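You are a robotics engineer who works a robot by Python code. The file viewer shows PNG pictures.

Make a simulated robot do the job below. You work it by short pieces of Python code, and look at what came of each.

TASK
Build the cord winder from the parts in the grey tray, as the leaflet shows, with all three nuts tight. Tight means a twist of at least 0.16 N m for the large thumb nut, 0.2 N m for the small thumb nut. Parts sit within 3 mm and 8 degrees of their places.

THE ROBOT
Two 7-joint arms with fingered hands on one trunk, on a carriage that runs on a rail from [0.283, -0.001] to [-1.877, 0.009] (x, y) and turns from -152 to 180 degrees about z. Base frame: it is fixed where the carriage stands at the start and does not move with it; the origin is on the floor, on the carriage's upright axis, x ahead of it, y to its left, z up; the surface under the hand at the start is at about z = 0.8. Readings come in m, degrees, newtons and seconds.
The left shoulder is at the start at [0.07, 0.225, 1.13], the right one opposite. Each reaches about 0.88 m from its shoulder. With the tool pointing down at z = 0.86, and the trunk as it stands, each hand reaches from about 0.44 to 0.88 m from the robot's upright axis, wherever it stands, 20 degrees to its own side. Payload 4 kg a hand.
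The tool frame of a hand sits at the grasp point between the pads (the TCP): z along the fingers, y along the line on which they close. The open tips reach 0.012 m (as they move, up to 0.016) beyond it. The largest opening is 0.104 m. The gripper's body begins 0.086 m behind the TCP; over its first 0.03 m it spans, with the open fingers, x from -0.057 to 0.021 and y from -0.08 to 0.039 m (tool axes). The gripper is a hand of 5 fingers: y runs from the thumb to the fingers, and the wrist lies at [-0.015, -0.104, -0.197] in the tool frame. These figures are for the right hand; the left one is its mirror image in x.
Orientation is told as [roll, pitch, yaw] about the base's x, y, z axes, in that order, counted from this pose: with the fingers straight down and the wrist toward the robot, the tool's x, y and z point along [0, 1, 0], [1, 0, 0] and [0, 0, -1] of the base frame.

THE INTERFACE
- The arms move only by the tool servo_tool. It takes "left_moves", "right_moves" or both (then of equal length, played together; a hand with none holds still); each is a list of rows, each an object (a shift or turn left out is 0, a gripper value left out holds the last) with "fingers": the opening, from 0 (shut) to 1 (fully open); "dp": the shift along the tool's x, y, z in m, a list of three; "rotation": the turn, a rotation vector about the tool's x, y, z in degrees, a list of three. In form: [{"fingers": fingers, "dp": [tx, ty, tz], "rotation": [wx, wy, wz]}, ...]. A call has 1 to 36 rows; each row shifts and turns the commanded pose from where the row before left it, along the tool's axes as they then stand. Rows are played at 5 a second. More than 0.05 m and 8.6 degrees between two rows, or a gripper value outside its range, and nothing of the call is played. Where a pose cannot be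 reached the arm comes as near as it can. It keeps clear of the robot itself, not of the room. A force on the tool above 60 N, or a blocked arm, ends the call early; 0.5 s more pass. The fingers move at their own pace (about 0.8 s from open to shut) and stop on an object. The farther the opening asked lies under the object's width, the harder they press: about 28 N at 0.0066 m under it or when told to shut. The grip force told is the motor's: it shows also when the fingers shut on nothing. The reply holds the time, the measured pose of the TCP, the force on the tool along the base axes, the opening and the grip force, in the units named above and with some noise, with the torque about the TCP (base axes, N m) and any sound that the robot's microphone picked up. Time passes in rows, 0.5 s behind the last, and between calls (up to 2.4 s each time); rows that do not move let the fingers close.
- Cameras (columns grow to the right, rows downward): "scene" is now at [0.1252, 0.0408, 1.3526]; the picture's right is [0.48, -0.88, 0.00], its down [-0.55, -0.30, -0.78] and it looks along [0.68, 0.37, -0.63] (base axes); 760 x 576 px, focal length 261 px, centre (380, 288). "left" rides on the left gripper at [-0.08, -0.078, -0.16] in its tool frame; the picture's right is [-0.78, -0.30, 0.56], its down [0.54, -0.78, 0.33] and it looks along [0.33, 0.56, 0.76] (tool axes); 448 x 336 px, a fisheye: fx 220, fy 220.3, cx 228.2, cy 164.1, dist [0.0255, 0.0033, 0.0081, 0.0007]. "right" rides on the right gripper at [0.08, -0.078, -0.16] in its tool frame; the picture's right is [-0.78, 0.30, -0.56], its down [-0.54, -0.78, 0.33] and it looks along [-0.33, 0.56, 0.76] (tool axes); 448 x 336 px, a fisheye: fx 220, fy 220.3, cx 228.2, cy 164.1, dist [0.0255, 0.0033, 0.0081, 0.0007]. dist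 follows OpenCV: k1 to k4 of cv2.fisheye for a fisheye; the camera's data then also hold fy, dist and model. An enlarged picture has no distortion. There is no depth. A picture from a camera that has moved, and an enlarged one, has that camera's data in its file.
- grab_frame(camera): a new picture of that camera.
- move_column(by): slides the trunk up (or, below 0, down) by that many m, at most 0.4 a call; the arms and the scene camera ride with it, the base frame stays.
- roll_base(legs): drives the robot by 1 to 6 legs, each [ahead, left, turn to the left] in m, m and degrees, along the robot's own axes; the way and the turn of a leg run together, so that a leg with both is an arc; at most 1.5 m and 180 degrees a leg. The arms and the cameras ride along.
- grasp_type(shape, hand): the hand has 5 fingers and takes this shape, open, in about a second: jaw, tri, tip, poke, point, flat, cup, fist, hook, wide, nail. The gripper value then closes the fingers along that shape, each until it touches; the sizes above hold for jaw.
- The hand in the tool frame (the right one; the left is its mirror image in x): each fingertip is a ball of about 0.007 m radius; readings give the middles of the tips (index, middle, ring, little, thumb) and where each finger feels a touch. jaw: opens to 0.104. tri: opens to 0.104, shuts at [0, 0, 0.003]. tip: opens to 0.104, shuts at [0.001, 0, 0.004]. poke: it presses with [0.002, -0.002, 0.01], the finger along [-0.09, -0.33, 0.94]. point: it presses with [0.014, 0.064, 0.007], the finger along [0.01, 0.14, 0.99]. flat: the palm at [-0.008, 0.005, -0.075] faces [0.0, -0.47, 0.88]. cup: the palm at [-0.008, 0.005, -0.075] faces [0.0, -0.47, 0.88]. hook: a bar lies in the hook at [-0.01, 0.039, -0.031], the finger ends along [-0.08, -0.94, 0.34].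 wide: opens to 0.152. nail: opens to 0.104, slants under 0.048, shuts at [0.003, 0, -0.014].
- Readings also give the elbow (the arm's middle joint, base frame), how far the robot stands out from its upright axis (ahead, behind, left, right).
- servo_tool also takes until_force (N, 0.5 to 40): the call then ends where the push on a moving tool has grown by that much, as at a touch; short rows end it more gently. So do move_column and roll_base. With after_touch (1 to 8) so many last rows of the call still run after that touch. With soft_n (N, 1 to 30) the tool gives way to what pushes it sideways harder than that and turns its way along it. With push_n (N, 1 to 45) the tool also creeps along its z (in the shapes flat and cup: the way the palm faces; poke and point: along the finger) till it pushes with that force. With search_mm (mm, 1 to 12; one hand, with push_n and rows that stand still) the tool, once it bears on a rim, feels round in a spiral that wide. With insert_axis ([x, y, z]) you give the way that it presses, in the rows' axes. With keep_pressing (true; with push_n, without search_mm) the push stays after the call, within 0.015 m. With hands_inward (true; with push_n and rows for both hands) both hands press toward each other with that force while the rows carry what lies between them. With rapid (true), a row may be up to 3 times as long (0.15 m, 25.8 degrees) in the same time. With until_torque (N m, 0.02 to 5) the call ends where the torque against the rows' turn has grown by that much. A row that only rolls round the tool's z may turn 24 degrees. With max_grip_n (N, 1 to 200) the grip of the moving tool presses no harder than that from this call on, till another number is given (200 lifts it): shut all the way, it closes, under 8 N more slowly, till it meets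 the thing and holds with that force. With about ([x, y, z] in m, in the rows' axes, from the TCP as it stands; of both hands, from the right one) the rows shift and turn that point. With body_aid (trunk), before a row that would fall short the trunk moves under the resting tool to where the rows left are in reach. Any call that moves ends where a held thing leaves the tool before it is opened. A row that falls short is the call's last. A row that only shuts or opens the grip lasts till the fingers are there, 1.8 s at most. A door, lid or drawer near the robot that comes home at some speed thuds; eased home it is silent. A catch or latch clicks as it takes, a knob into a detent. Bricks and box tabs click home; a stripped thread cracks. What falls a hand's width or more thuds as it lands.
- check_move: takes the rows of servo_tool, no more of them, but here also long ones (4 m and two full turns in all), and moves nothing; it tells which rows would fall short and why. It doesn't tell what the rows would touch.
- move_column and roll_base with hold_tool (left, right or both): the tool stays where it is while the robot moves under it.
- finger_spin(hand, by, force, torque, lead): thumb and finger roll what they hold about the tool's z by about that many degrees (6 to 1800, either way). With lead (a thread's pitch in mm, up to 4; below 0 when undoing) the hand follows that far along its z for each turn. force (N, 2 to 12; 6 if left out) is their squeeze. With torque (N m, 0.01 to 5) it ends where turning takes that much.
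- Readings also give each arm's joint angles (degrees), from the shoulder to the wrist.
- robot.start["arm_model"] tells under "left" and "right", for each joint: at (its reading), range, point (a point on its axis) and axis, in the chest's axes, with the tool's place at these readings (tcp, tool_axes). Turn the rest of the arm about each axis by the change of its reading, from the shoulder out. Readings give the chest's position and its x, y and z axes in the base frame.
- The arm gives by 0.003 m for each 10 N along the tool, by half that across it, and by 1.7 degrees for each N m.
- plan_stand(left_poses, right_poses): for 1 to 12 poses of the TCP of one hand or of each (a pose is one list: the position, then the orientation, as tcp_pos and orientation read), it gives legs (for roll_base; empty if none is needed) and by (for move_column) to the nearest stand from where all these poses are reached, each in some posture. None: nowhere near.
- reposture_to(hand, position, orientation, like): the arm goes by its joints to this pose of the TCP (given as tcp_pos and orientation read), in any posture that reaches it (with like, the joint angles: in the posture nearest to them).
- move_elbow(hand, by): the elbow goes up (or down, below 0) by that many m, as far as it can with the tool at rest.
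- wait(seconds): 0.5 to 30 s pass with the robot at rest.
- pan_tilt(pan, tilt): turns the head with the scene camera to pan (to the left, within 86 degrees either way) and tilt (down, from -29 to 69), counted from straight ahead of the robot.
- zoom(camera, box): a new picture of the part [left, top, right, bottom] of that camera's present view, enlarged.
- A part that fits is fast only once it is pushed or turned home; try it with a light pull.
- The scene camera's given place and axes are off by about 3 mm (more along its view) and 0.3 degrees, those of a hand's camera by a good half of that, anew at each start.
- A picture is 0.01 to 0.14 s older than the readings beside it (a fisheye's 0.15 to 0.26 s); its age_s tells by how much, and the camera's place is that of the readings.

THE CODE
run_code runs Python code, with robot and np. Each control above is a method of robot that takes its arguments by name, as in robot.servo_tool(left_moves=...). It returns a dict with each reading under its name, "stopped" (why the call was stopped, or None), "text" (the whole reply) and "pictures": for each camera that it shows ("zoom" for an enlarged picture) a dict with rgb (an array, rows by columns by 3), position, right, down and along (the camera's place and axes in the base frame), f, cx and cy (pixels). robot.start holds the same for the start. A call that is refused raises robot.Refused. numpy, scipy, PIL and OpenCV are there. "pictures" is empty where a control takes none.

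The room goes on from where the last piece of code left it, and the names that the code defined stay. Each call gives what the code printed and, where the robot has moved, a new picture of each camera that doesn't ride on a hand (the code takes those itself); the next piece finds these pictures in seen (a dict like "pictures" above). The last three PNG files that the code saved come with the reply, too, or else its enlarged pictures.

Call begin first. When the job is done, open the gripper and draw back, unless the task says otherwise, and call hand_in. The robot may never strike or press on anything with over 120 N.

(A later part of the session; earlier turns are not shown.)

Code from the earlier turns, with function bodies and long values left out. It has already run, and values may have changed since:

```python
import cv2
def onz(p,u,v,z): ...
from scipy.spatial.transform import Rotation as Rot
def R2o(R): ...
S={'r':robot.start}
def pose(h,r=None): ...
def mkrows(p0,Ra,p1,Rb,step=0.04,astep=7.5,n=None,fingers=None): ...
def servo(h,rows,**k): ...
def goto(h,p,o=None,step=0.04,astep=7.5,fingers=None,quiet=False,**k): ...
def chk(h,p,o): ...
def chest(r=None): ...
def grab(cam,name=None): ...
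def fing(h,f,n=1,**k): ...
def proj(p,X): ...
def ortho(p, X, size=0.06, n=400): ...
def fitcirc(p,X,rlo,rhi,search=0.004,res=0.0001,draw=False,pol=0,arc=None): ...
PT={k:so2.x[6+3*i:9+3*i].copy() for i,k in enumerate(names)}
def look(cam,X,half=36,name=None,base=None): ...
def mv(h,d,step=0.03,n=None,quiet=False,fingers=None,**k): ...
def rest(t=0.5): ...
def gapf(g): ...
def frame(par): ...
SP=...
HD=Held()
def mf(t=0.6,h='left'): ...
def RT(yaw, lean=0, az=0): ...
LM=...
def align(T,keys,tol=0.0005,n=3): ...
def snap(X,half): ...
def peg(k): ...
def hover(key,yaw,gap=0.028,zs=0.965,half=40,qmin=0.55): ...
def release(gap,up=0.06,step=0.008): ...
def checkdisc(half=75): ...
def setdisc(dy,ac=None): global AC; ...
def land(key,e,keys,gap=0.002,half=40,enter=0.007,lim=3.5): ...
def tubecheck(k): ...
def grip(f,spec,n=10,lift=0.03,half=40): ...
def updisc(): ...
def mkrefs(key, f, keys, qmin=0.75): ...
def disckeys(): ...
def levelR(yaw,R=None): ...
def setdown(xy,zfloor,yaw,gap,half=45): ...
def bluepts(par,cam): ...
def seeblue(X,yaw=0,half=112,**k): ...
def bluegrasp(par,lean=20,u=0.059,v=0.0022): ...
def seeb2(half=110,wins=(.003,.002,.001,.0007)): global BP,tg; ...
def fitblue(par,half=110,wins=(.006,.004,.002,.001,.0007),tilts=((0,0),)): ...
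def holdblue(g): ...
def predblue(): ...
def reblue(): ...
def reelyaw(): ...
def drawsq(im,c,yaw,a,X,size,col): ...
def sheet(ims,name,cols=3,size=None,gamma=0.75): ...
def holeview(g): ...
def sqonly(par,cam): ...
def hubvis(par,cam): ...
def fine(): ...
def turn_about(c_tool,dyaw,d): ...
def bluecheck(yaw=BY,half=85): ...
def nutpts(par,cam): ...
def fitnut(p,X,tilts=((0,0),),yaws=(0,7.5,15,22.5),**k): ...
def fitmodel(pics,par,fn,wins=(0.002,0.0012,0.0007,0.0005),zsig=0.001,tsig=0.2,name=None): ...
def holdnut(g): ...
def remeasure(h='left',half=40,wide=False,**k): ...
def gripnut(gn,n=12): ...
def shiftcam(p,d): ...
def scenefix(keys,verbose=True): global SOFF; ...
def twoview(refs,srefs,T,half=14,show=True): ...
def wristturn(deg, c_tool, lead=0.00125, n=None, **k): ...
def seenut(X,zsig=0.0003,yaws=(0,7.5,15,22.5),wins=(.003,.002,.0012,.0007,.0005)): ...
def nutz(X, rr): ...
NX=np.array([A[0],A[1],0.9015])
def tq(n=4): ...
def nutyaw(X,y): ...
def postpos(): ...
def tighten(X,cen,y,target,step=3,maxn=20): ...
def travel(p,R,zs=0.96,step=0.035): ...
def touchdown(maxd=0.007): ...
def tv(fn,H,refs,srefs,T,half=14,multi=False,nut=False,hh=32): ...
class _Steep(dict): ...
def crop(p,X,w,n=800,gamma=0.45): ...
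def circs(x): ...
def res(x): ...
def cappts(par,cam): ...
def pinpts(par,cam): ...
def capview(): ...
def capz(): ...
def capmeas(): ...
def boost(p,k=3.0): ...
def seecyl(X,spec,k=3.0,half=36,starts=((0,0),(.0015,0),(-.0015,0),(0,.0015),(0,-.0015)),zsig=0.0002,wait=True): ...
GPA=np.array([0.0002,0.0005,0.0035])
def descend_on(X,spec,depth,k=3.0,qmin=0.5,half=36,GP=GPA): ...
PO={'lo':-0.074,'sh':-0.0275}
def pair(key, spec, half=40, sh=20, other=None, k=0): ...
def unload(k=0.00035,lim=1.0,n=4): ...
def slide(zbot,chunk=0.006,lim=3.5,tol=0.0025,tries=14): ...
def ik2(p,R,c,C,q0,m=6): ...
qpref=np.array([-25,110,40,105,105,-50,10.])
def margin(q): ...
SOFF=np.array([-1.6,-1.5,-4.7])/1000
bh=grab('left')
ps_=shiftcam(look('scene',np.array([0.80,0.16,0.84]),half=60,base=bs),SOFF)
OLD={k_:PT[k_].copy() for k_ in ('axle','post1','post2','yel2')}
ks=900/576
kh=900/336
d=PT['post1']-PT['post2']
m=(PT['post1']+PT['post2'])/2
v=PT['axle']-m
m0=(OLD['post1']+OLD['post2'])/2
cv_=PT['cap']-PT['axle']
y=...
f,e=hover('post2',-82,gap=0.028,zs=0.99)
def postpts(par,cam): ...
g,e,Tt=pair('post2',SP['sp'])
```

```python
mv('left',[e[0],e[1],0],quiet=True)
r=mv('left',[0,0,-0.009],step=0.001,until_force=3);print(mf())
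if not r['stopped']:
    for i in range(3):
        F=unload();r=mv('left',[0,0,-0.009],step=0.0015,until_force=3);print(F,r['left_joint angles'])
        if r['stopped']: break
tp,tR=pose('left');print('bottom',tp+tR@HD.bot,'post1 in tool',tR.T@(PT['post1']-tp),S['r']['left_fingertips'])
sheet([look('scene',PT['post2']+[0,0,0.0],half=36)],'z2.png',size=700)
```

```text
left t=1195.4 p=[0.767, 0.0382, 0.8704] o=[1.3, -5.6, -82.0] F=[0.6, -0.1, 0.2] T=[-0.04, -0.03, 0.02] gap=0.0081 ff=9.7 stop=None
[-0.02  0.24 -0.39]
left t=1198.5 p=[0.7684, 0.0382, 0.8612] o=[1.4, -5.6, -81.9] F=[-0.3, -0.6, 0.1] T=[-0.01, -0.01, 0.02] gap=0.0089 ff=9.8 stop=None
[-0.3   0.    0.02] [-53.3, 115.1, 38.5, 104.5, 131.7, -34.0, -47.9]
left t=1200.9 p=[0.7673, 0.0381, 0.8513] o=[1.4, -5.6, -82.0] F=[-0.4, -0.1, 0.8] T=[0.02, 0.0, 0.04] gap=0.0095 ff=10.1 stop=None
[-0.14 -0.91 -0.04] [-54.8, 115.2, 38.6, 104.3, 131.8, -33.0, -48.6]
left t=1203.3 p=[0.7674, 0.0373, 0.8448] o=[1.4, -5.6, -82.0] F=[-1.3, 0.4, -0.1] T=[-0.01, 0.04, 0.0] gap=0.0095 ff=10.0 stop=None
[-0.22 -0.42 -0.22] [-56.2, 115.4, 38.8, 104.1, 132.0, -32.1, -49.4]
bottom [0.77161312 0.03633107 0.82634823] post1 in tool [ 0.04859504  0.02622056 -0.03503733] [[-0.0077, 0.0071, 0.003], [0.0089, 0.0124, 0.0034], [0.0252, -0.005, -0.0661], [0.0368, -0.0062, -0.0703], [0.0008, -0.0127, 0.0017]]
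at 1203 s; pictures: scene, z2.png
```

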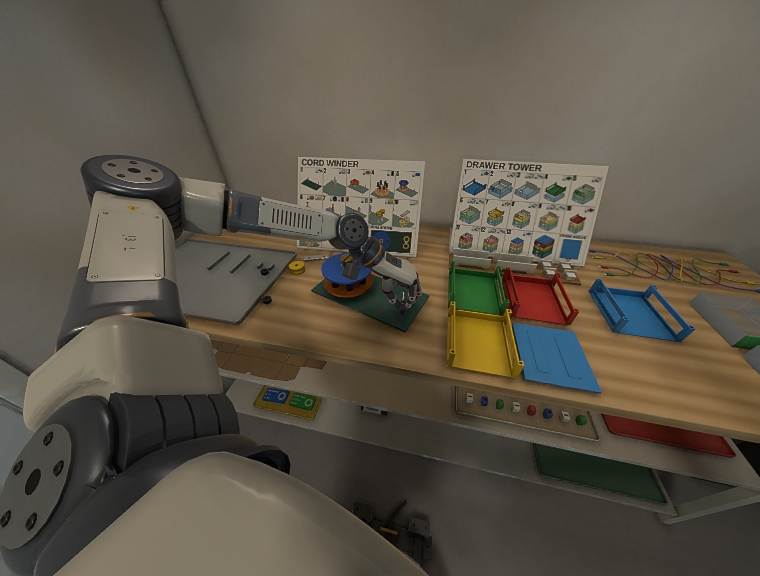

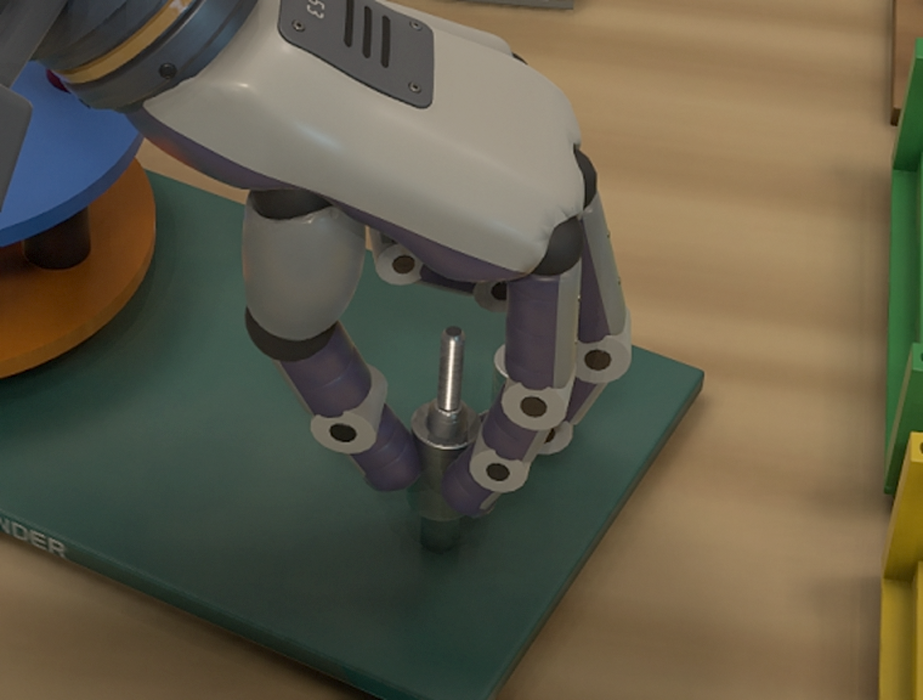

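```python
for i in range(4):
    F=unload();tp,tR=pose('left');zb=(tp+tR@HD.bot)[2]
    if zb<0.8105 or F[2]>1.5: break
    r=mv('left',[0,0,-min(0.007,zb-0.8085)],step=0.001,until_force=3);print(F,r['left_joint angles'],r.get('left_touch'))
    if r['stopped']: break
tp,tR=pose('left');zb=(tp+tR@HD.bot)[2];print(zb,mf())
if zb<0.816:
    release(0.024,up=0.08)
rest();sheet([look('scene',PT['post2']-[0,0,0.03],half=25)],'z2.png',size=600)
```

```text
left t=1205.9 p=[0.768, 0.0374, 0.8378] o=[1.4, -5.6, -81.9] F=[-0.4, -0.4, -0.2] T=[-0.01, 0.06, -0.01] gap=0.0095 ff=9.9 stop=None
[-0.52 -0.16  0.07] [-57.3, 115.5, 39.0, 103.9, 132.0, -31.3, -50.0] [[-0.0028, 0.0063, 0.0034], [0.0072, 0.0097, 0.003], None, None, [0.0028, -0.0077, 0.0036]]
left t=1208.5 p=[0.7689, 0.0372, 0.8306] o=[1.4, -5.6, -81.9] F=[-1.4, 0.4, -0.1] T=[0.01, 0.01, 0.01] gap=0.0095 ff=10.1 stop=None
[-0.49  0.    0.2 ] [-58.5, 115.6, 39.1, 103.7, 132.2, -30.5, -50.6] [[-0.0026, 0.0047, 0.0029], [0.0082, 0.0092, 0.0031], None, None, [0.0016, -0.0074, 0.0035]]
left t=1210.5 p=[0.7685, 0.0383, 0.829] o=[1.4, -5.6, -82.0] F=[-2.4, -0.7, 0.1] T=[0.0, 0.02, -0.04] gap=0.0094 ff=9.8 stop=stopped in row 4 (left hand): the force on the tool changed by as much as was asked; the commanded pose now lies on the row's line, as far along as the tool got
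[-0.97 -0.01  0.41] [-58.9, 115.7, 39.3, 103.5, 132.3, -30.4, -50.9] [[-0.0033, 0.0049, 0.0035], [0.0078, 0.009, 0.0026], None, None, [0.0024, -0.0072, 0.0025]]
0.81054823241442 [-3.11 -0.95 -0.06]
 opened 0.0268 None
at 1216 s; pictures: scene, z2.png
```

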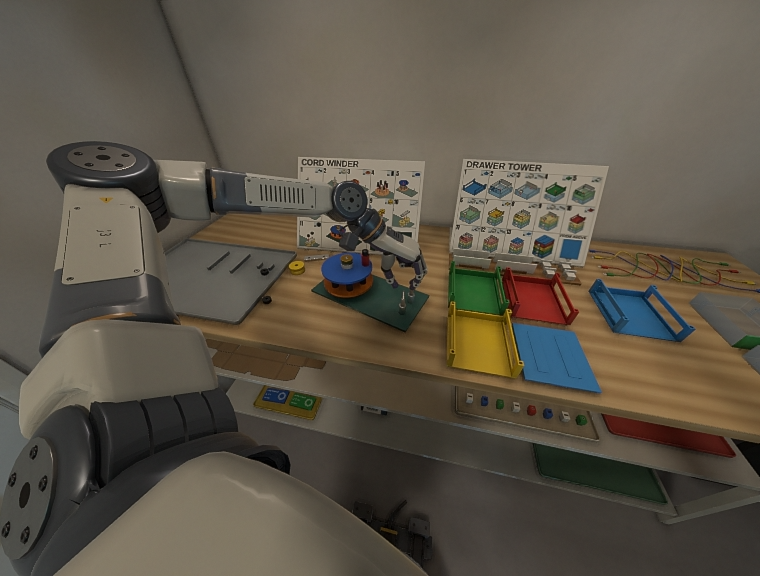

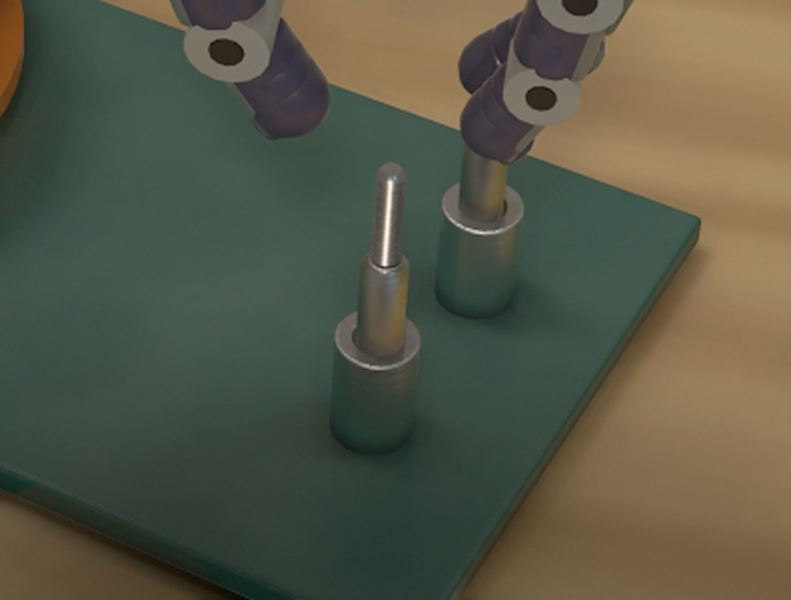

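```python
mv('left',[0,0,0.09],step=0.02,quiet=True)
r=goto('left',[0.84,0.18,1.02],RT(-40),step=0.025);print(r['left_elbow'])
r=goto('left',[0.95,0.30,1.02],RT(-15,8,0),step=0.025);print(r['left_elbow'],r['left_joint angles']);rest()
bh=grab('left');sheet([bh],'z2.png',size=900)
ph=look('left',np.array([0.93,0.25,0.81]),half=75,base=bh)
im=ortho(ph,np.array([0.92,0.25,0.8095]),size=0.26,n=900);sheet([im],'z1.png')
```

```text
left t=1219.8 p=[0.8387, 0.1797, 1.0219] o=[-0.4, 0.0, -40.0] F=[0.2, 0.2, -0.2] T=[0.03, -0.02, -0.04] gap=0.0264 ff=0.0 stop=None
[0.5083, 0.4411, 1.1907]
left t=1221.7 p=[0.9516, 0.2982, 1.0199] o=[2.2, -7.8, -15.1] F=[0.4, -0.4, -1.0] T=[-0.01, -0.01, 0.0] gap=0.0264 ff=0.1 stop=None
[0.5182, 0.4303, 1.1917] [-24.7, 111.9, 22.6, 76.8, 103.1, -46.5, 6.9]
at 1222 s; pictures: scene, z2.png, z1.png
```

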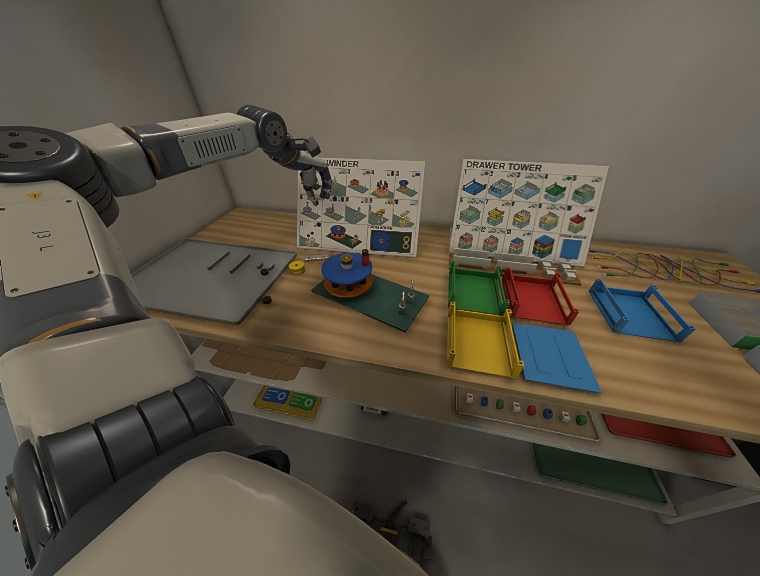

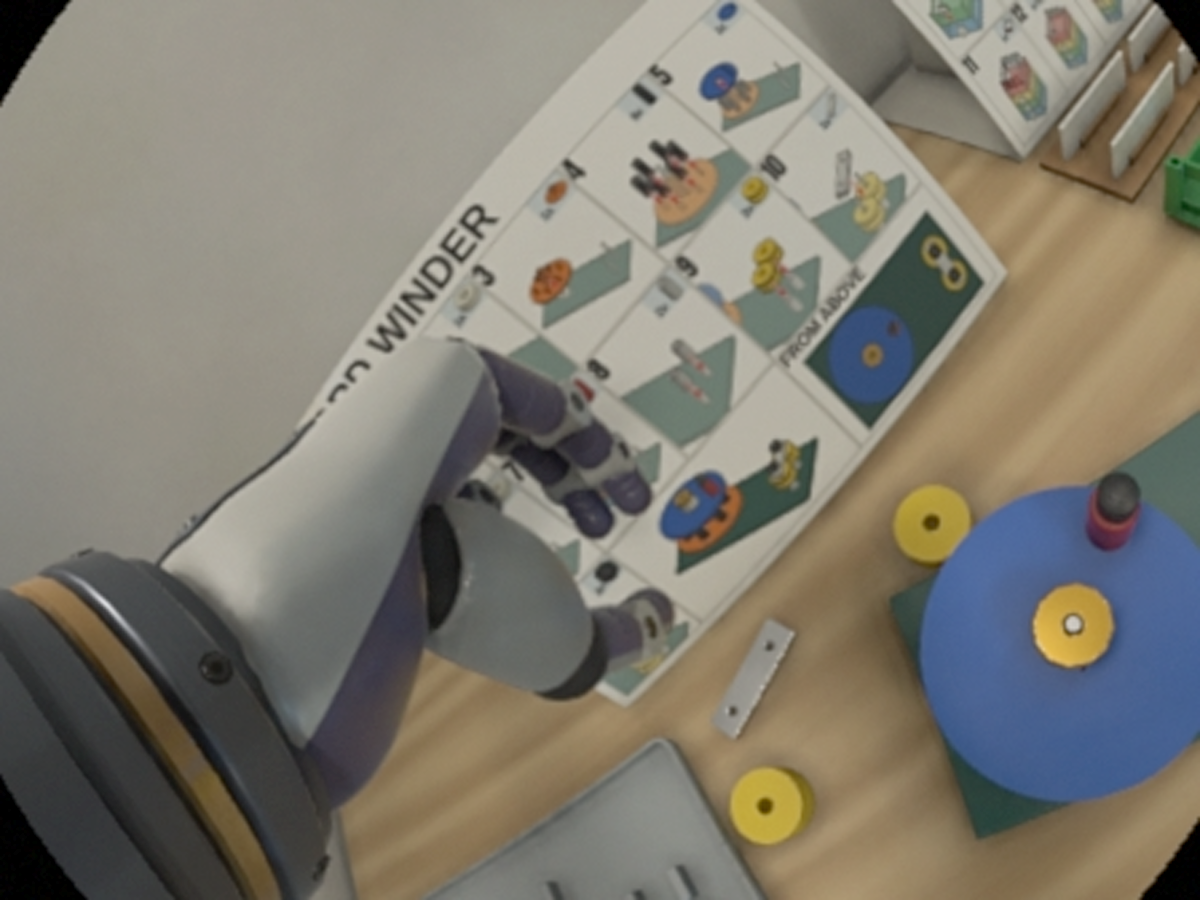

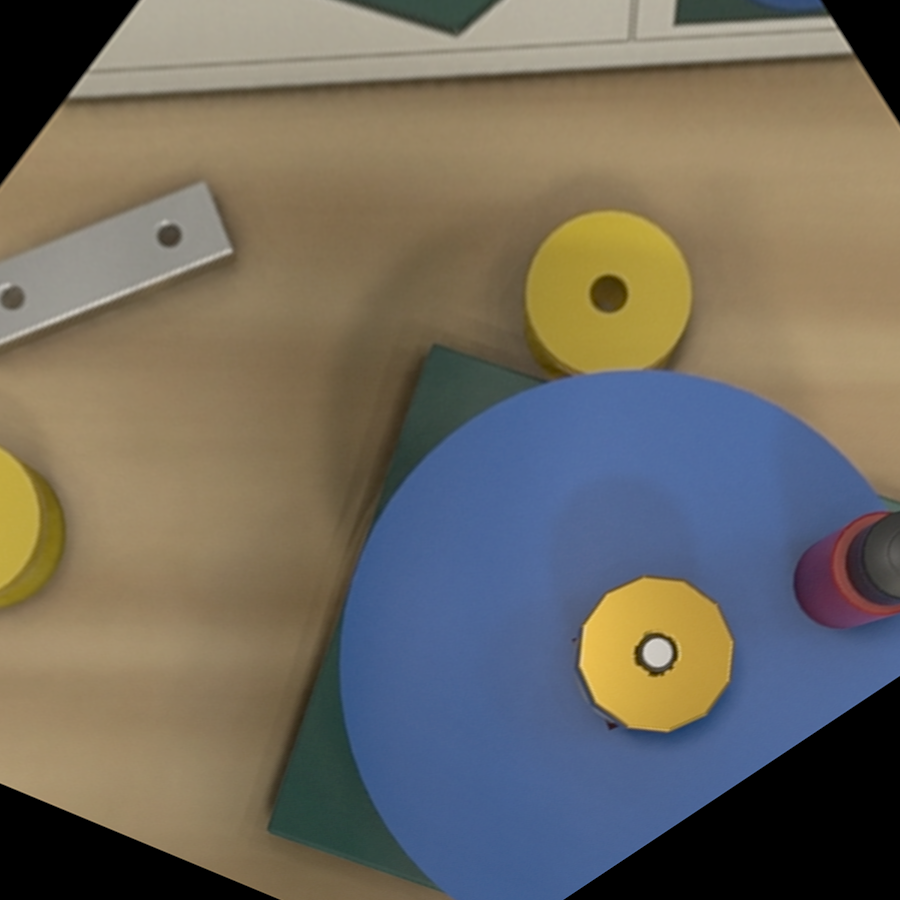

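```python
def remeas_all(keys,b=None,search=0.005):
    b=b or grab('left')
    for k_ in keys:
        u,v=proj(b,PT[k_])[0]
        if 15<u<433 and 15<v<321:
            f_=fitcirc(look('left',PT[k_],base=b),PT[k_],*LM[k_],search=search);print(' ',k_,f_['C'].round(4),((f_['C']-PT[k_])*1000).round(1),round(f_['q'],2))
            if f_['q']>0.7: PT[k_]=f_['C']
PT['yel2']=onz(bh,931/kh,523/kh,0.8226);remeas_all(['yel2','axle','yel1'],bh,search=0.006)
PT['redtop']=np.r_[PT['cap'][:2],0.9045]
fing('left',gapf(0.033))
goto('left',[0.90,0.22,1.0],RT(-25),step=0.025)
goto('left',PT['redtop']+[0,0,0.06],RT(-25),step=0.02);rest();remeas_all(['axle'])
def seecap(X):
    rest();p=look('left',X,half=36);best=None
    for d in ((0,0),(.002,0),(-.002,0),(0,.002),(0,-.002)):
        g=fitmodel([p],np.r_[X[0]+d[0],X[1]+d[1],0.919,0,0],cappts,zsig=0.0002,tsig=0.02,wins=(.002,.001,.0007,.0004))
        if best is None or g['q']>best['q']: best=g
    best['p']=p;return best
gc=seecap(np.r_[PT['cap'][:2],0.915]);print(gc['C'],gc['q'],np.linalg.norm((gc['C']-PT['axle'])[:2]));sheet(gc['ims'],'z1.png',size=560,gamma=.6)
print('nut yaw after tightening',y,NX)
```

```text
yel2 [0.96   0.2055 0.8226] [3.5 0.1 0. ] 0.88
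  axle [0.8545 0.2035 0.9044] [ 1.  -0.2  0. ] 1.0
  yel1 [0.8976 0.3865 0.8232] [ 0.7 -0.3  0. ] 0.99
left t=1224.3 p=[0.8992, 0.2214, 1.0] o=[0.0, 0.3, -24.9] F=[0.6, 0.7, -1.1] T=[-0.02, 0.02, -0.01] gap=0.0323 ff=0.0 stop=None
left t=1225.8 p=[0.8712, 0.1548, 0.9633] o=[0.0, 0.3, -24.9] F=[-0.1, 0.3, 0.2] T=[-0.01, -0.02, 0.01] gap=0.0323 ff=0.1 stop=None
  axle [0.8539 0.2035 0.9044] [-0.6  0.   0. ] 1.0
[0.87217587 0.15579653 0.91900495] 0.9534883720930233 0.05109587154842467
nut yaw after tightening -88 [0.77303524 0.24770347 0.9015    ]
at 1227 s; pictures: scene, z1.png
```

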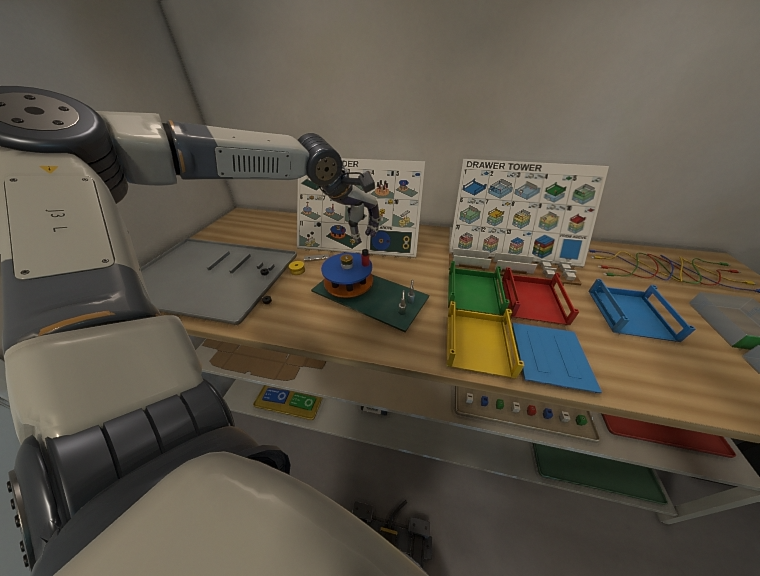

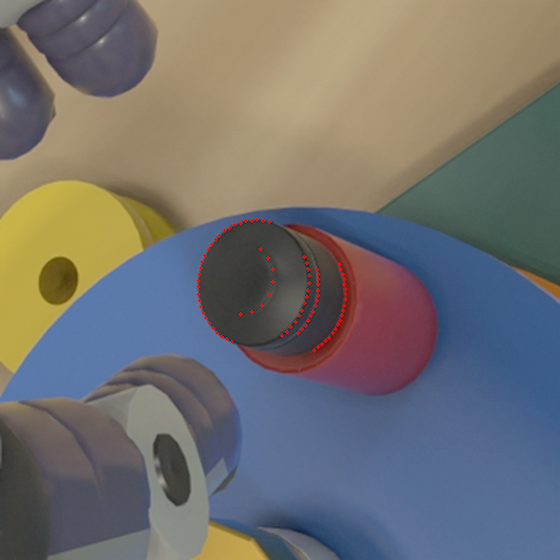

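```python
def crankgrip(gc,n=14):
    tp,tR=gc['p']['tool'];e=np.r_[gc['C'][:2],0.896]-(tp+tR@GPA)
    mv('left',[e[0],e[1],e[2]+0.035],step=0.012,quiet=True)
    gc=seecap(gc['C']);tp,tR=gc['p']['tool'];e=np.r_[gc['C'][:2],0.896]-(tp+tR@GPA);print((e*1000).round(1),gc['q']);assert np.hypot(*e[:2])<0.004 and gc['q']>0.6
    r=mv('left',e,step=0.005,until_force=3.5);assert not r['stopped']
    gc=seecap(gc['C']);tp,tR=gc['p']['tool'];e=np.r_[gc['C'][:2],0.896]-(tp+tR@GPA);print((e*1000).round(1),gc['q'])
    if 0.0006<np.hypot(*e[:2])<0.003: mv('left',[e[0],e[1],0],quiet=True)
    r=fing('left',0,max_grip_n=n);r=rest(1.0);print(' grip',r['left_finger_gap'],r['left_finger_force'],r.get('left_touch'),r['left_mean force'])
    gc=seecap(gc['C']);tp,tR=gc['p']['tool'];ct=tR.T@(np.r_[gc['C'][:2],0.896]-tp);print(' crank in tool',(ct*1000).round(1),gc['q'])
    sheet(gc['ims']+[look('scene',gc['C']-[0,0,.02],half=25)],'z1.png',size=560,gamma=.6)
    return ct
ct=crankgrip(gc)
```

```text
[  1.2   1.1 -36.3] 0.9651162790697675
left t=1230.6 p=[0.8747, 0.1571, 0.8994] o=[0.2, -0.2, -24.7] F=[0.3, -0.7, 0.7] T=[0.01, -0.05, 0.0] gap=0.0323 ff=0.0 stop=None
[-1.8 -0.9 -0.1] 0.9651162790697675
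 grip 0.0126 13.7 [[-0.0061, 0.0069, 0.0037], [0.007, 0.0093, 0.0043], None, None, [-0.0003, -0.0099, 0.0032]] [0.1, 0.26, 0.22]
 crank in tool [ 0.6 -0.3  2.7] 0.9302325581395349
at 1235 s; pictures: scene, z1.png
```

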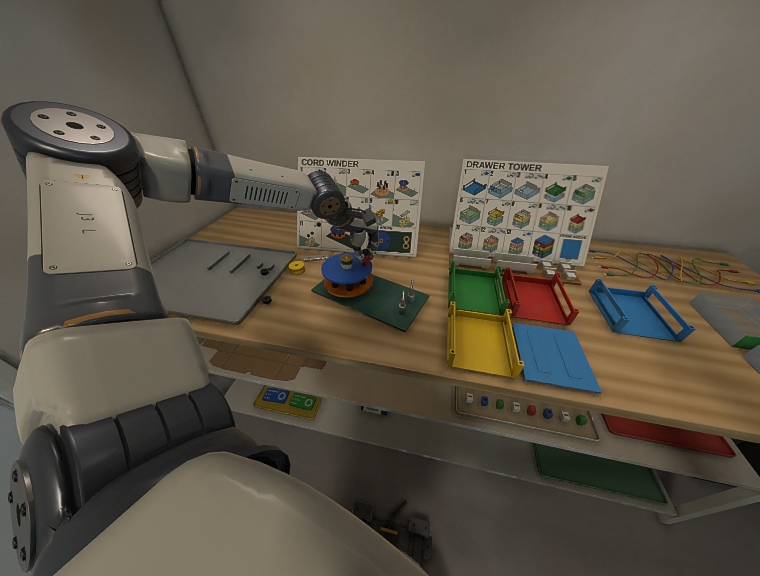

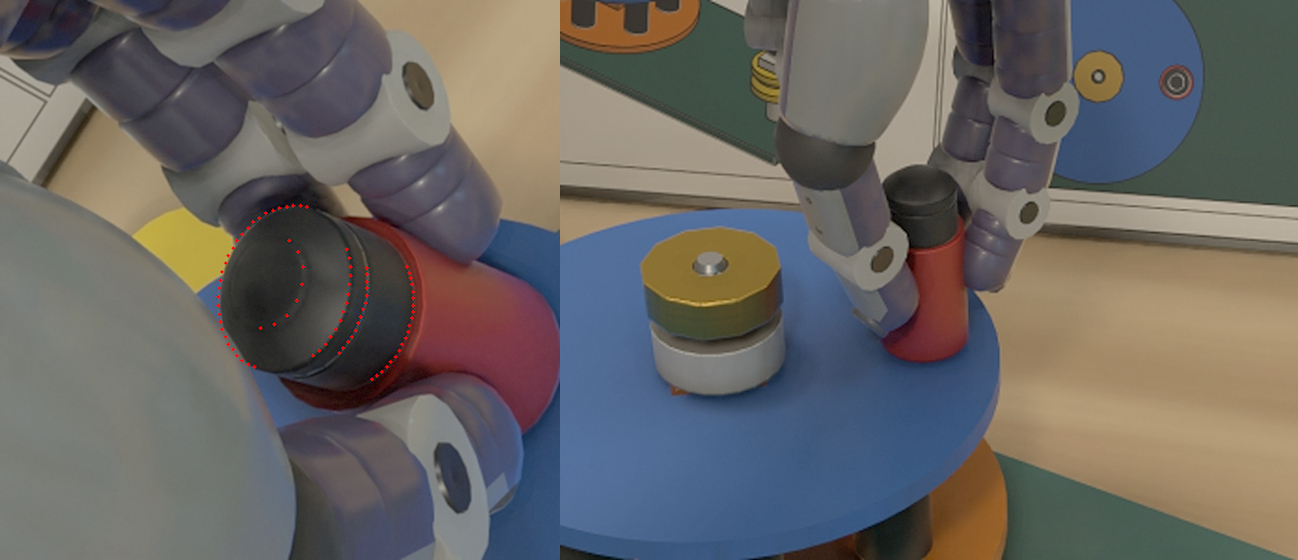

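```python
def crankarc(A,ph0,ph1,dyaw,rad=0.052,seg=24):
    n=int(np.ceil(abs(ph1-ph0)/seg));cp=lambda a:np.r_[A[:2]+rad*np.array([np.sin(np.radians(a)),-np.cos(np.radians(a))]),0.896]
    for i in range(n):
        a0=ph0+(ph1-ph0)*i/n;a1=ph0+(ph1-ph0)*(i+1)/n;_,R=pose('left');p=cp(a0)-R@ct;rows=[];Rc=R;m=6
        for j in range(1,m+1):
            Rj=Rot.from_euler('z',dyaw/n*j/m,degrees=True).as_matrix()@R;pj=cp(a0+(a1-a0)*j/m)-Rj@ct;rows+=mkrows(p,Rc,pj,Rj,n=1);p,Rc=pj,Rj
        r=servo('left',rows,until_force=6);F=mf();tp,tR=pose('left');c=tp+tR@ct
        print(round(a1),((c-cp(a1))*1000).round(1),F,r['stopped'] and 'STOP',r['left_orientation'],'elbow',r['left_elbow'][2])
        if r['stopped']: return False
        if np.linalg.norm(F)>1.5: mv('left',np.clip(F*0.0003,-.0015,.0015),quiet=True)
    return True
A=PT['axle'].copy();tp,tR=pose('left');c=tp+tR@ct;v=c-A;ph0=np.degrees(np.arctan2(v[0],-v[1]));print(ph0,np.hypot(*v[:2]))
dA=OLD['axle']-A;ph1=np.degrees(np.arctan2(dA[0],-dA[1]));print(dA,ph1)
ok=crankarc(A,ph0,ph1,-25)
sheet([look('scene',A-[0,0,.03],half=45)],'z1.png',size=700,gamma=.7)
```

```text
20.82440296689765 0.05151599181232797
[-8.08783592e-02  4.41861086e-02  3.00980232e-05] -118.64901341483167
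-2 [-0.6  0.8  0.1] [ 0.18 -0.53 -0.02] None [0.1, -0.2, -29.0] elbow 1.1969
-26 [1.  1.6 0.2] [-0.19 -1.24  0.15] None [0.1, -0.2, -33.1] elbow 1.1837
-49 [ 0.2  0.9 -0.4] [ 0.3  -0.29 -0.06] None [0.2, -0.5, -37.2] elbow 1.1562
-72 [-0.3  1.   0.4] [0.83 0.34 0.13] None [0.1, -0.3, -41.4] elbow 1.1119
-95 [ 0.5  1.  -0.1] [ 1.25 -0.64 -0.19] None [0.0, -0.5, -45.5] elbow 1.0454
-119 [-0.1  1.4  0.4] [ 0.76 -0.34  0.05] None [0.2, -0.5, -49.5] elbow 1.0298
at 1248 s; pictures: scene, z1.png
```

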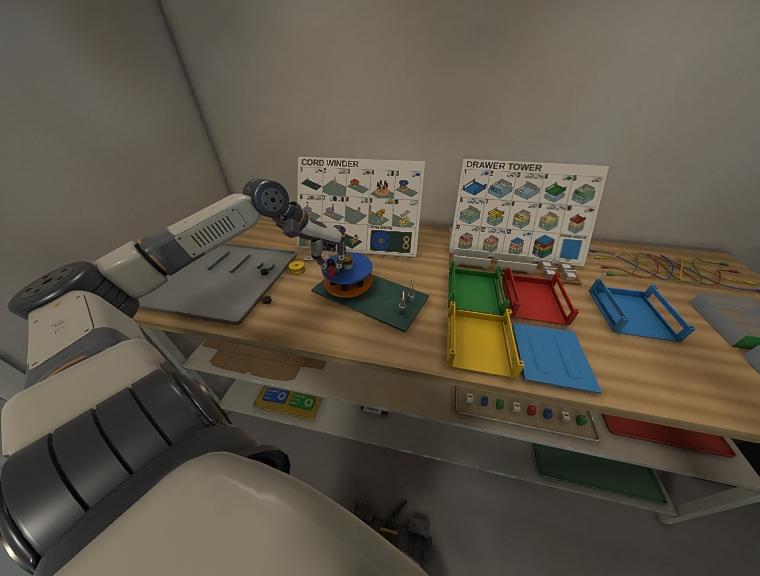

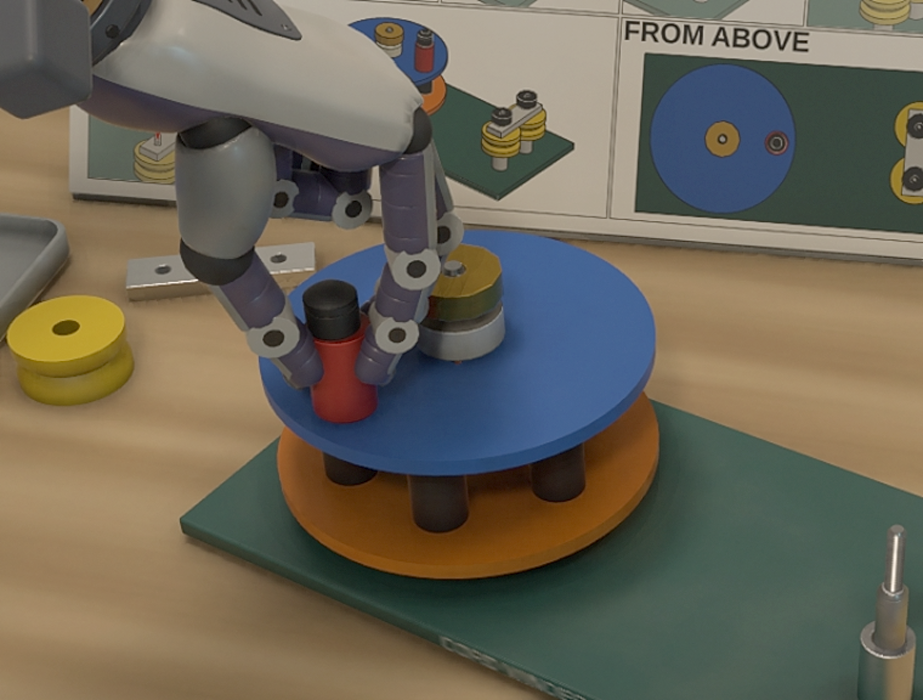

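```python
u=np.r_[dA[:2]/np.linalg.norm(dA[:2]),0]
def platepos():
    b=grab('scene');return shiftcam(look('scene',np.array([0.80,0.16,0.84]),half=60,base=b),SOFF)
r=mv('left',u*0.015,step=0.002,until_force=15);print(mf(),r['left_elbow'],r['left_finger_force'],r['left_finger_gap'])
sheet([platepos()],'z1.png',size=800,gamma=.7)
```

```text
left t=1250.4 p=[0.7998, 0.2341, 0.8999] o=[0.2, -0.8, -49.6] F=[11.4, -7.1, 1.0] T=[-0.13, -0.2, 0.0] gap=0.008 ff=14.4 stop=None
[ 7.97 -4.91  0.77] [0.4706, 0.4753, 1.0036] 14.4 0.008
at 1251 s; pictures: scene, z1.png
```

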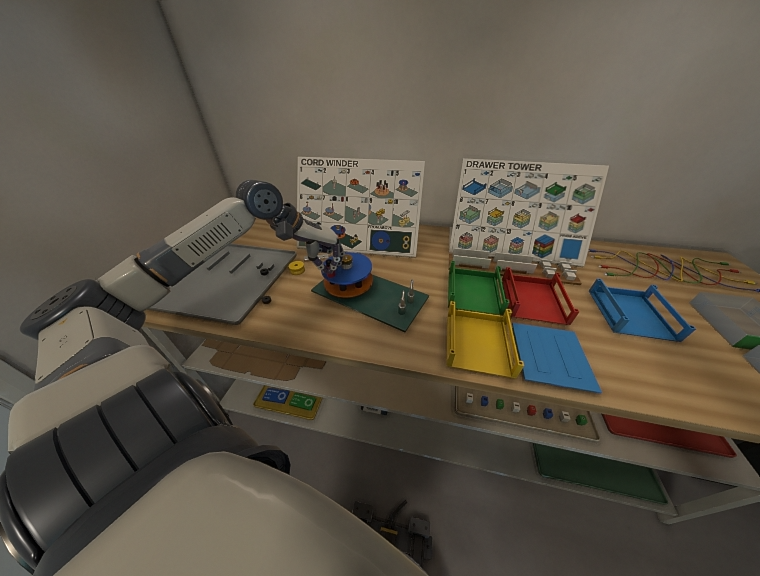

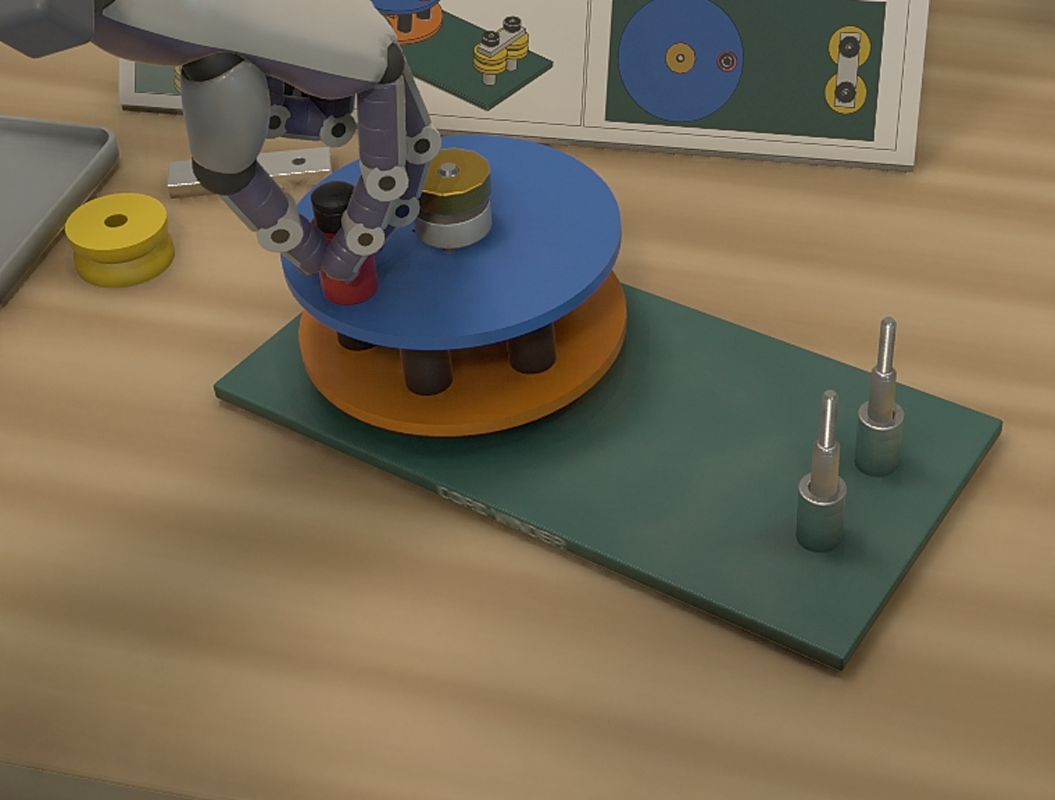

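```python
r=mv('left',-u*0.012,step=0.002);print(mf(),r['left_finger_gap'])
for i in range(3):
    F=mf()
    if np.linalg.norm(F)<1.5: break
    mv('left',np.clip(F*0.0005,-.002,.002),quiet=True)
print(mf(),S['r']['left_finger_gap'],S['r'].get('left_touch'))
tp,tR=pose('left');gc=seecap(np.r_[(tp+tR@ct)[:2],0.915]);tp,tR=gc['p']['tool'];print(gc['C'],gc['q'],tR.T@(np.r_[gc['C'][:2],0.896]-tp)*1000)
sheet(gc['ims']+[look('scene',gc['C']-[0,0,.02],half=25)],'z1.png',size=560,gamma=.6)
```

```text
left t=1252.9 p=[0.8046, 0.2321, 0.8994] o=[0.1, -0.2, -50.0] F=[-1.6, 0.8, 2.0] T=[-0.02, -0.01, 0.04] gap=0.0097 ff=14.5 stop=None
[-1.75  0.96  2.09] 0.0097
[-0.74  0.6   0.71] 0.009 [[-0.004, 0.0031, 0.0023], [0.0085, 0.0158, 0.0069], None, None, [0.0031, -0.0045, 0.0012]]
[0.80341651 0.23282309 0.91900953] 0.8023255813953488 [ 0.09176637 -1.65332249  3.91344952]
at 1256 s; pictures: scene, z1.png
```

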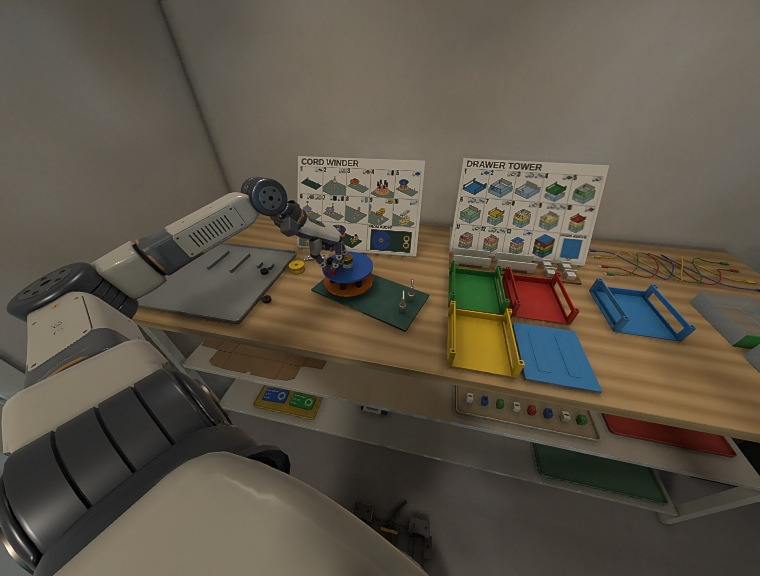

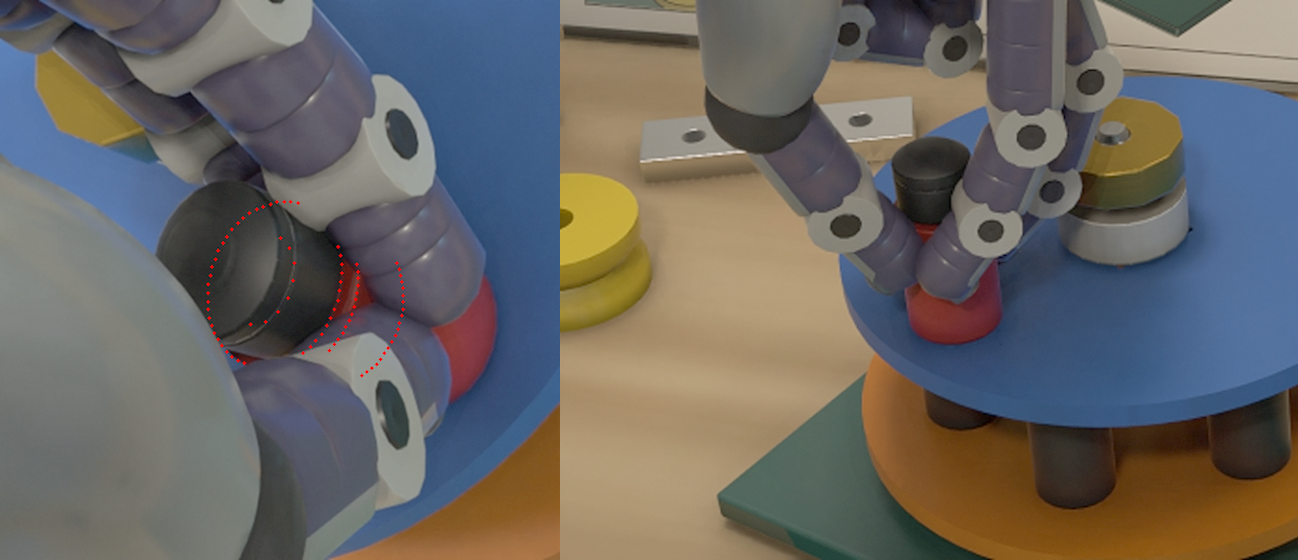

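```python
r=fing('left',gapf(0.03));print(mf(),S['r']['left_finger_gap'],S['r'].get('left_touch'))
Xc=np.r_[A[:2]+0.052*u[:2],0.915];gc=seecap(Xc);tp,tR=gc['p']['tool'];e=np.r_[gc['C'][:2],0.896]-(tp+tR@GPA);print(gc['C'],gc['q'],e*1000)
sheet(gc['ims']+[look('scene',gc['C']-[0,0,.02],half=35)],'z1.png',size=560,gamma=.6)
```

```text
[-4.08  1.78  1.43] 0.0306 [None, [0.0101, 0.0419, -0.0013], None, None, None]
[0.8100502  0.23163287 0.91901662] 0.627906976744186 [ 6.60375195  1.01839158 -1.36463938]
at 1259 s; pictures: scene, z1.png
```

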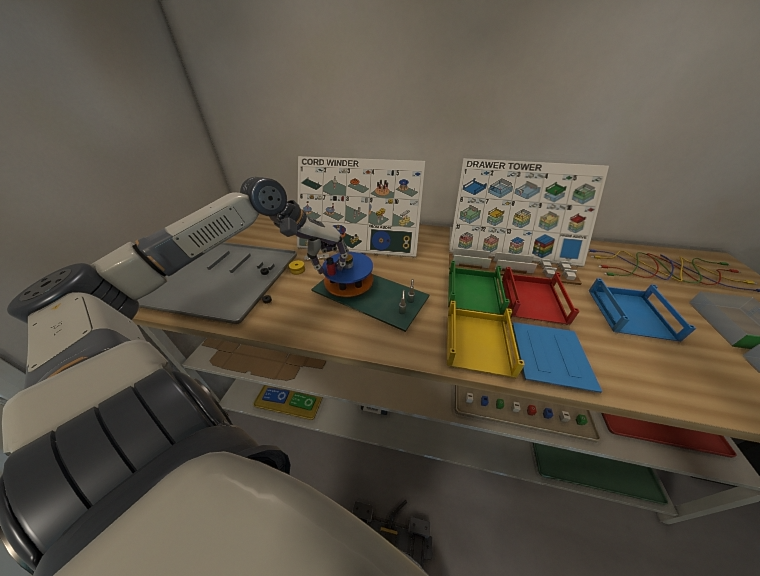

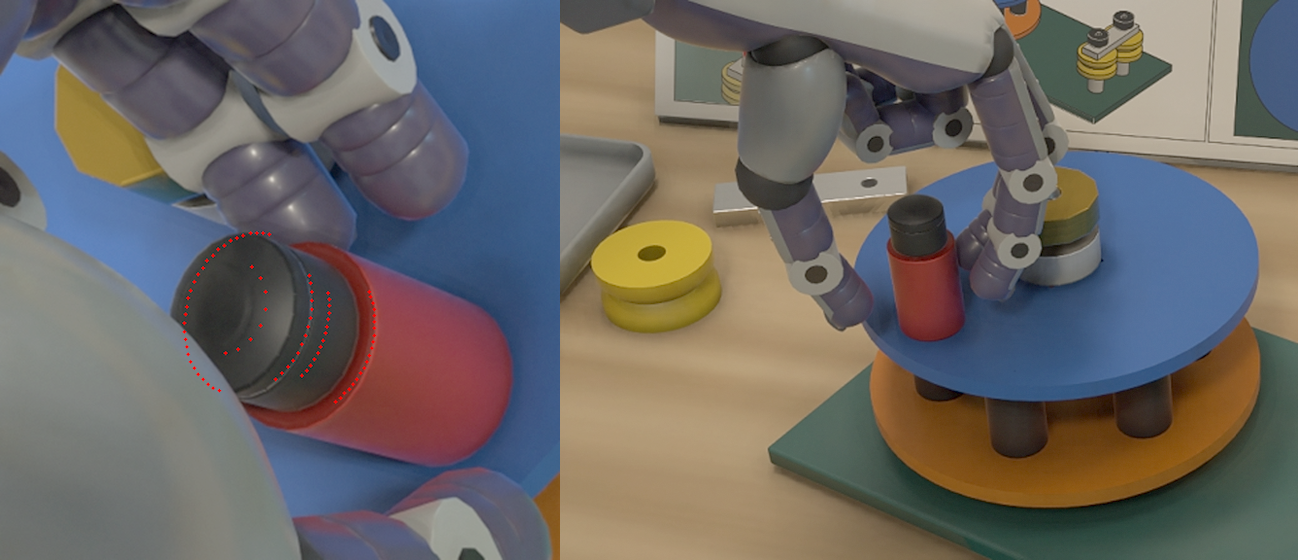

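```python
tp,tR=pose('left');r=mv('left',tR@[0.002,-0.003,0],step=0.001);print(mf(),S['r'].get('left_touch'))
r=mv('left',[0,0,0.03],step=0.003,until_force=4);assert not r['stopped']
mv('left',[0,0,0.04],step=0.015);rest();remeas_all(['axle'])
gc=seecap(np.r_[0.812,0.233,0.915]);print(gc['C'],gc['q'],gc['tilt']);v=gc['C']-PT['axle'];print(np.degrees(np.arctan2(v[0],-v[1])),np.hypot(*v[:2]))
sheet(gc['ims']+[look('scene',PT['axle']-[0,0,.03],half=35)],'z1.png',size=560,gamma=.6)
```

```text
left t=1260.3 p=[0.803, 0.2343, 0.9024] o=[0.1, -0.1, -50.0] F=[-2.9, -0.3, 2.1] T=[-0.02, -0.08, -0.07] gap=0.0313 ff=0.0 stop=None
[-2.44 -0.15  1.94] [None, [0.0096, 0.043, -0.0013], None, None, None]
left t=1263.6 p=[0.8038, 0.2362, 0.9304] o=[0.1, 0.0, -49.9] F=[-0.1, -0.3, 0.0] T=[-0.01, -0.03, 0.01] gap=0.0299 ff=0.1 stop=None
left t=1264.7 p=[0.8038, 0.2369, 0.9686] o=[0.1, 0.0, -49.9] F=[0.0, 0.4, 0.7] T=[-0.02, -0.01, 0.02] gap=0.0299 ff=0.0 stop=None
  axle [0.8581 0.1992 0.9044] [ 4.2 -4.3  0. ] 0.47
[0.81183936 0.23389441 0.91897319] 0.8604651162790697 [0.03797484 0.79883814]
-125.82879974447098 0.05189418498816102
at 1266 s; pictures: scene, z1.png
```

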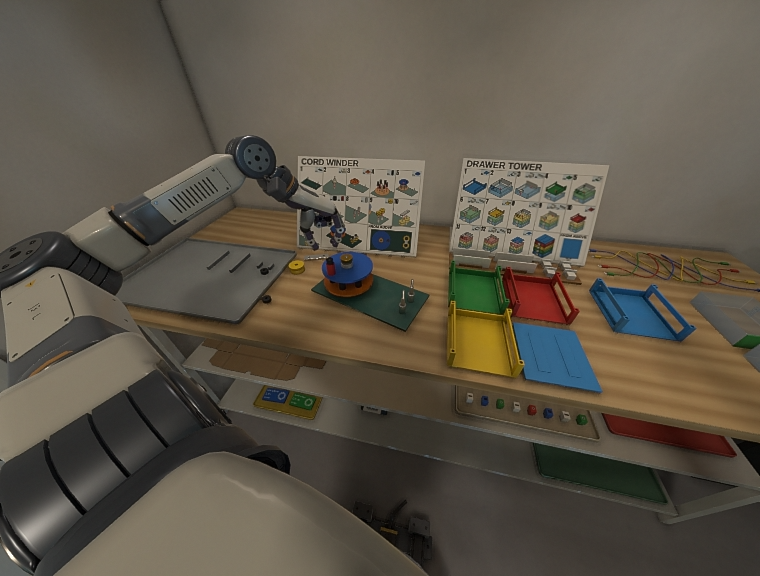

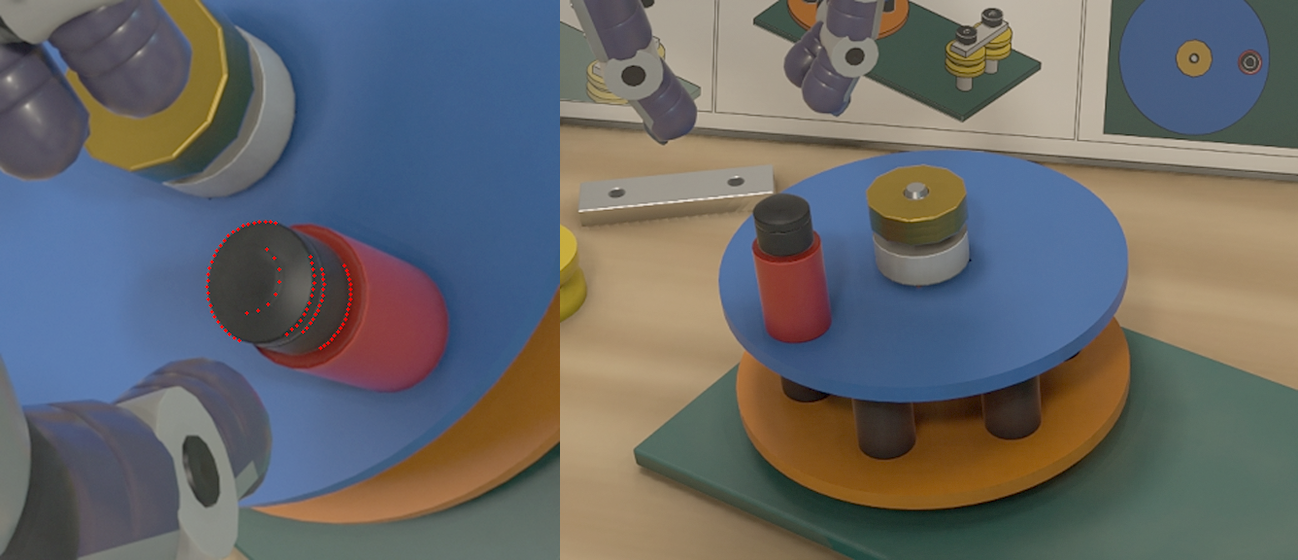

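```python
r=goto('left',[0.86,0.12,0.99],RT(-19),step=0.025);print(r['left_elbow']);fing('left',gapf(0.06),max_grip_n=60);rest();print(S['r']['left_fingertips'])
bh=grab('left');PO.update(top=True,lo=-0.049)
remeas_all(['axle','post1','post2'],bh,search=0.004)
def plateframe():
    m=(PT['post1']+PT['post2'])/2;a=m-PT['axle'];a[2]=0;a/=np.linalg.norm(a);n=np.array([-a[1],a[0],0]);return a,n,np.degrees(np.arctan2(n[1],n[0]))
a_,n_,yw=plateframe();print(a_,n_,yw)
Q=np.r_[PT['axle'][:2],0.8095]+0.108*a_+0.074*n_
ph=look('left',Q,half=50,base=bh);im=np.array(ph['rgb']).copy()
for s_ in np.linspace(-.05,.05,11): uu,vv=proj(ph,Q+s_*a_)[0];cv2.circle(im,(int(uu),int(vv)),2,(255,0,0),-1)
sheet([im],'z1.png',size=600)
Rh=RT(yw,13,yw+180);tips=np.array(S['r']['left_fingertips']);FB=(tips[0]+tips[1])/2
Ph=Q+0.013*n_+[0,0,0.0005]-Rh@FB;print(Ph,(Rh@(tips-FB).T).T.round(4))
c,C=chest();print([m for m in (25,15,8,3) if ik2(Ph,Rh,c,C,qpref,m=m)[1]<1],chk('left',Ph,R2o(Rh))['text'][:300])
```

```text
left t=1267.4 p=[0.8613, 0.1197, 0.9924] o=[0.0, -0.1, -18.9] F=[0.0, -0.4, 0.3] T=[-0.03, 0.01, 0.02] gap=0.0299 ff=0.1 stop=None
[0.5334, 0.3749, 1.2551]
[[-0.0093, 0.037, 0.0037], [0.0081, 0.0368, 0.004], [0.0243, -0.0064, -0.0561], [0.0357, -0.0074, -0.0614], [0.0003, -0.038, 0.0031]]
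  axle [0.8542 0.2036 0.9044] [0.3 0.1 0. ] 0.85
  post1 [0.8179 0.0215 0.8834] [ 0.1 -0.1  0. ] 1.0
  post2 [0.7718 0.0372 0.8834] [-0.   1.2  0. ] 1.0
[-0.32231884 -0.94663117  0.        ] [ 0.94663117 -0.32231884  0.        ] -18.803216657361308
[0.868738   0.08522758 0.82205202] [[-0.0027 -0.0083  0.0001]
 [ 0.0027  0.0083 -0.0001]
 [-0.0191  0.0328  0.0682]
 [-0.0153  0.0435  0.0735]
 [-0.0686  0.0243  0.0176]]
[8, 3] every row is in reach
left fingertips at the last pose, as now bent (base frame): [[0.899, 0.064, 0.809], [0.904, 0.08, 0.809], [0.882, 0.106, 0.877], [0.886, 0.116, 0.883], [0.833, 0.096, 0.827]]
at 1269 s; pictures: scene, z1.png
```

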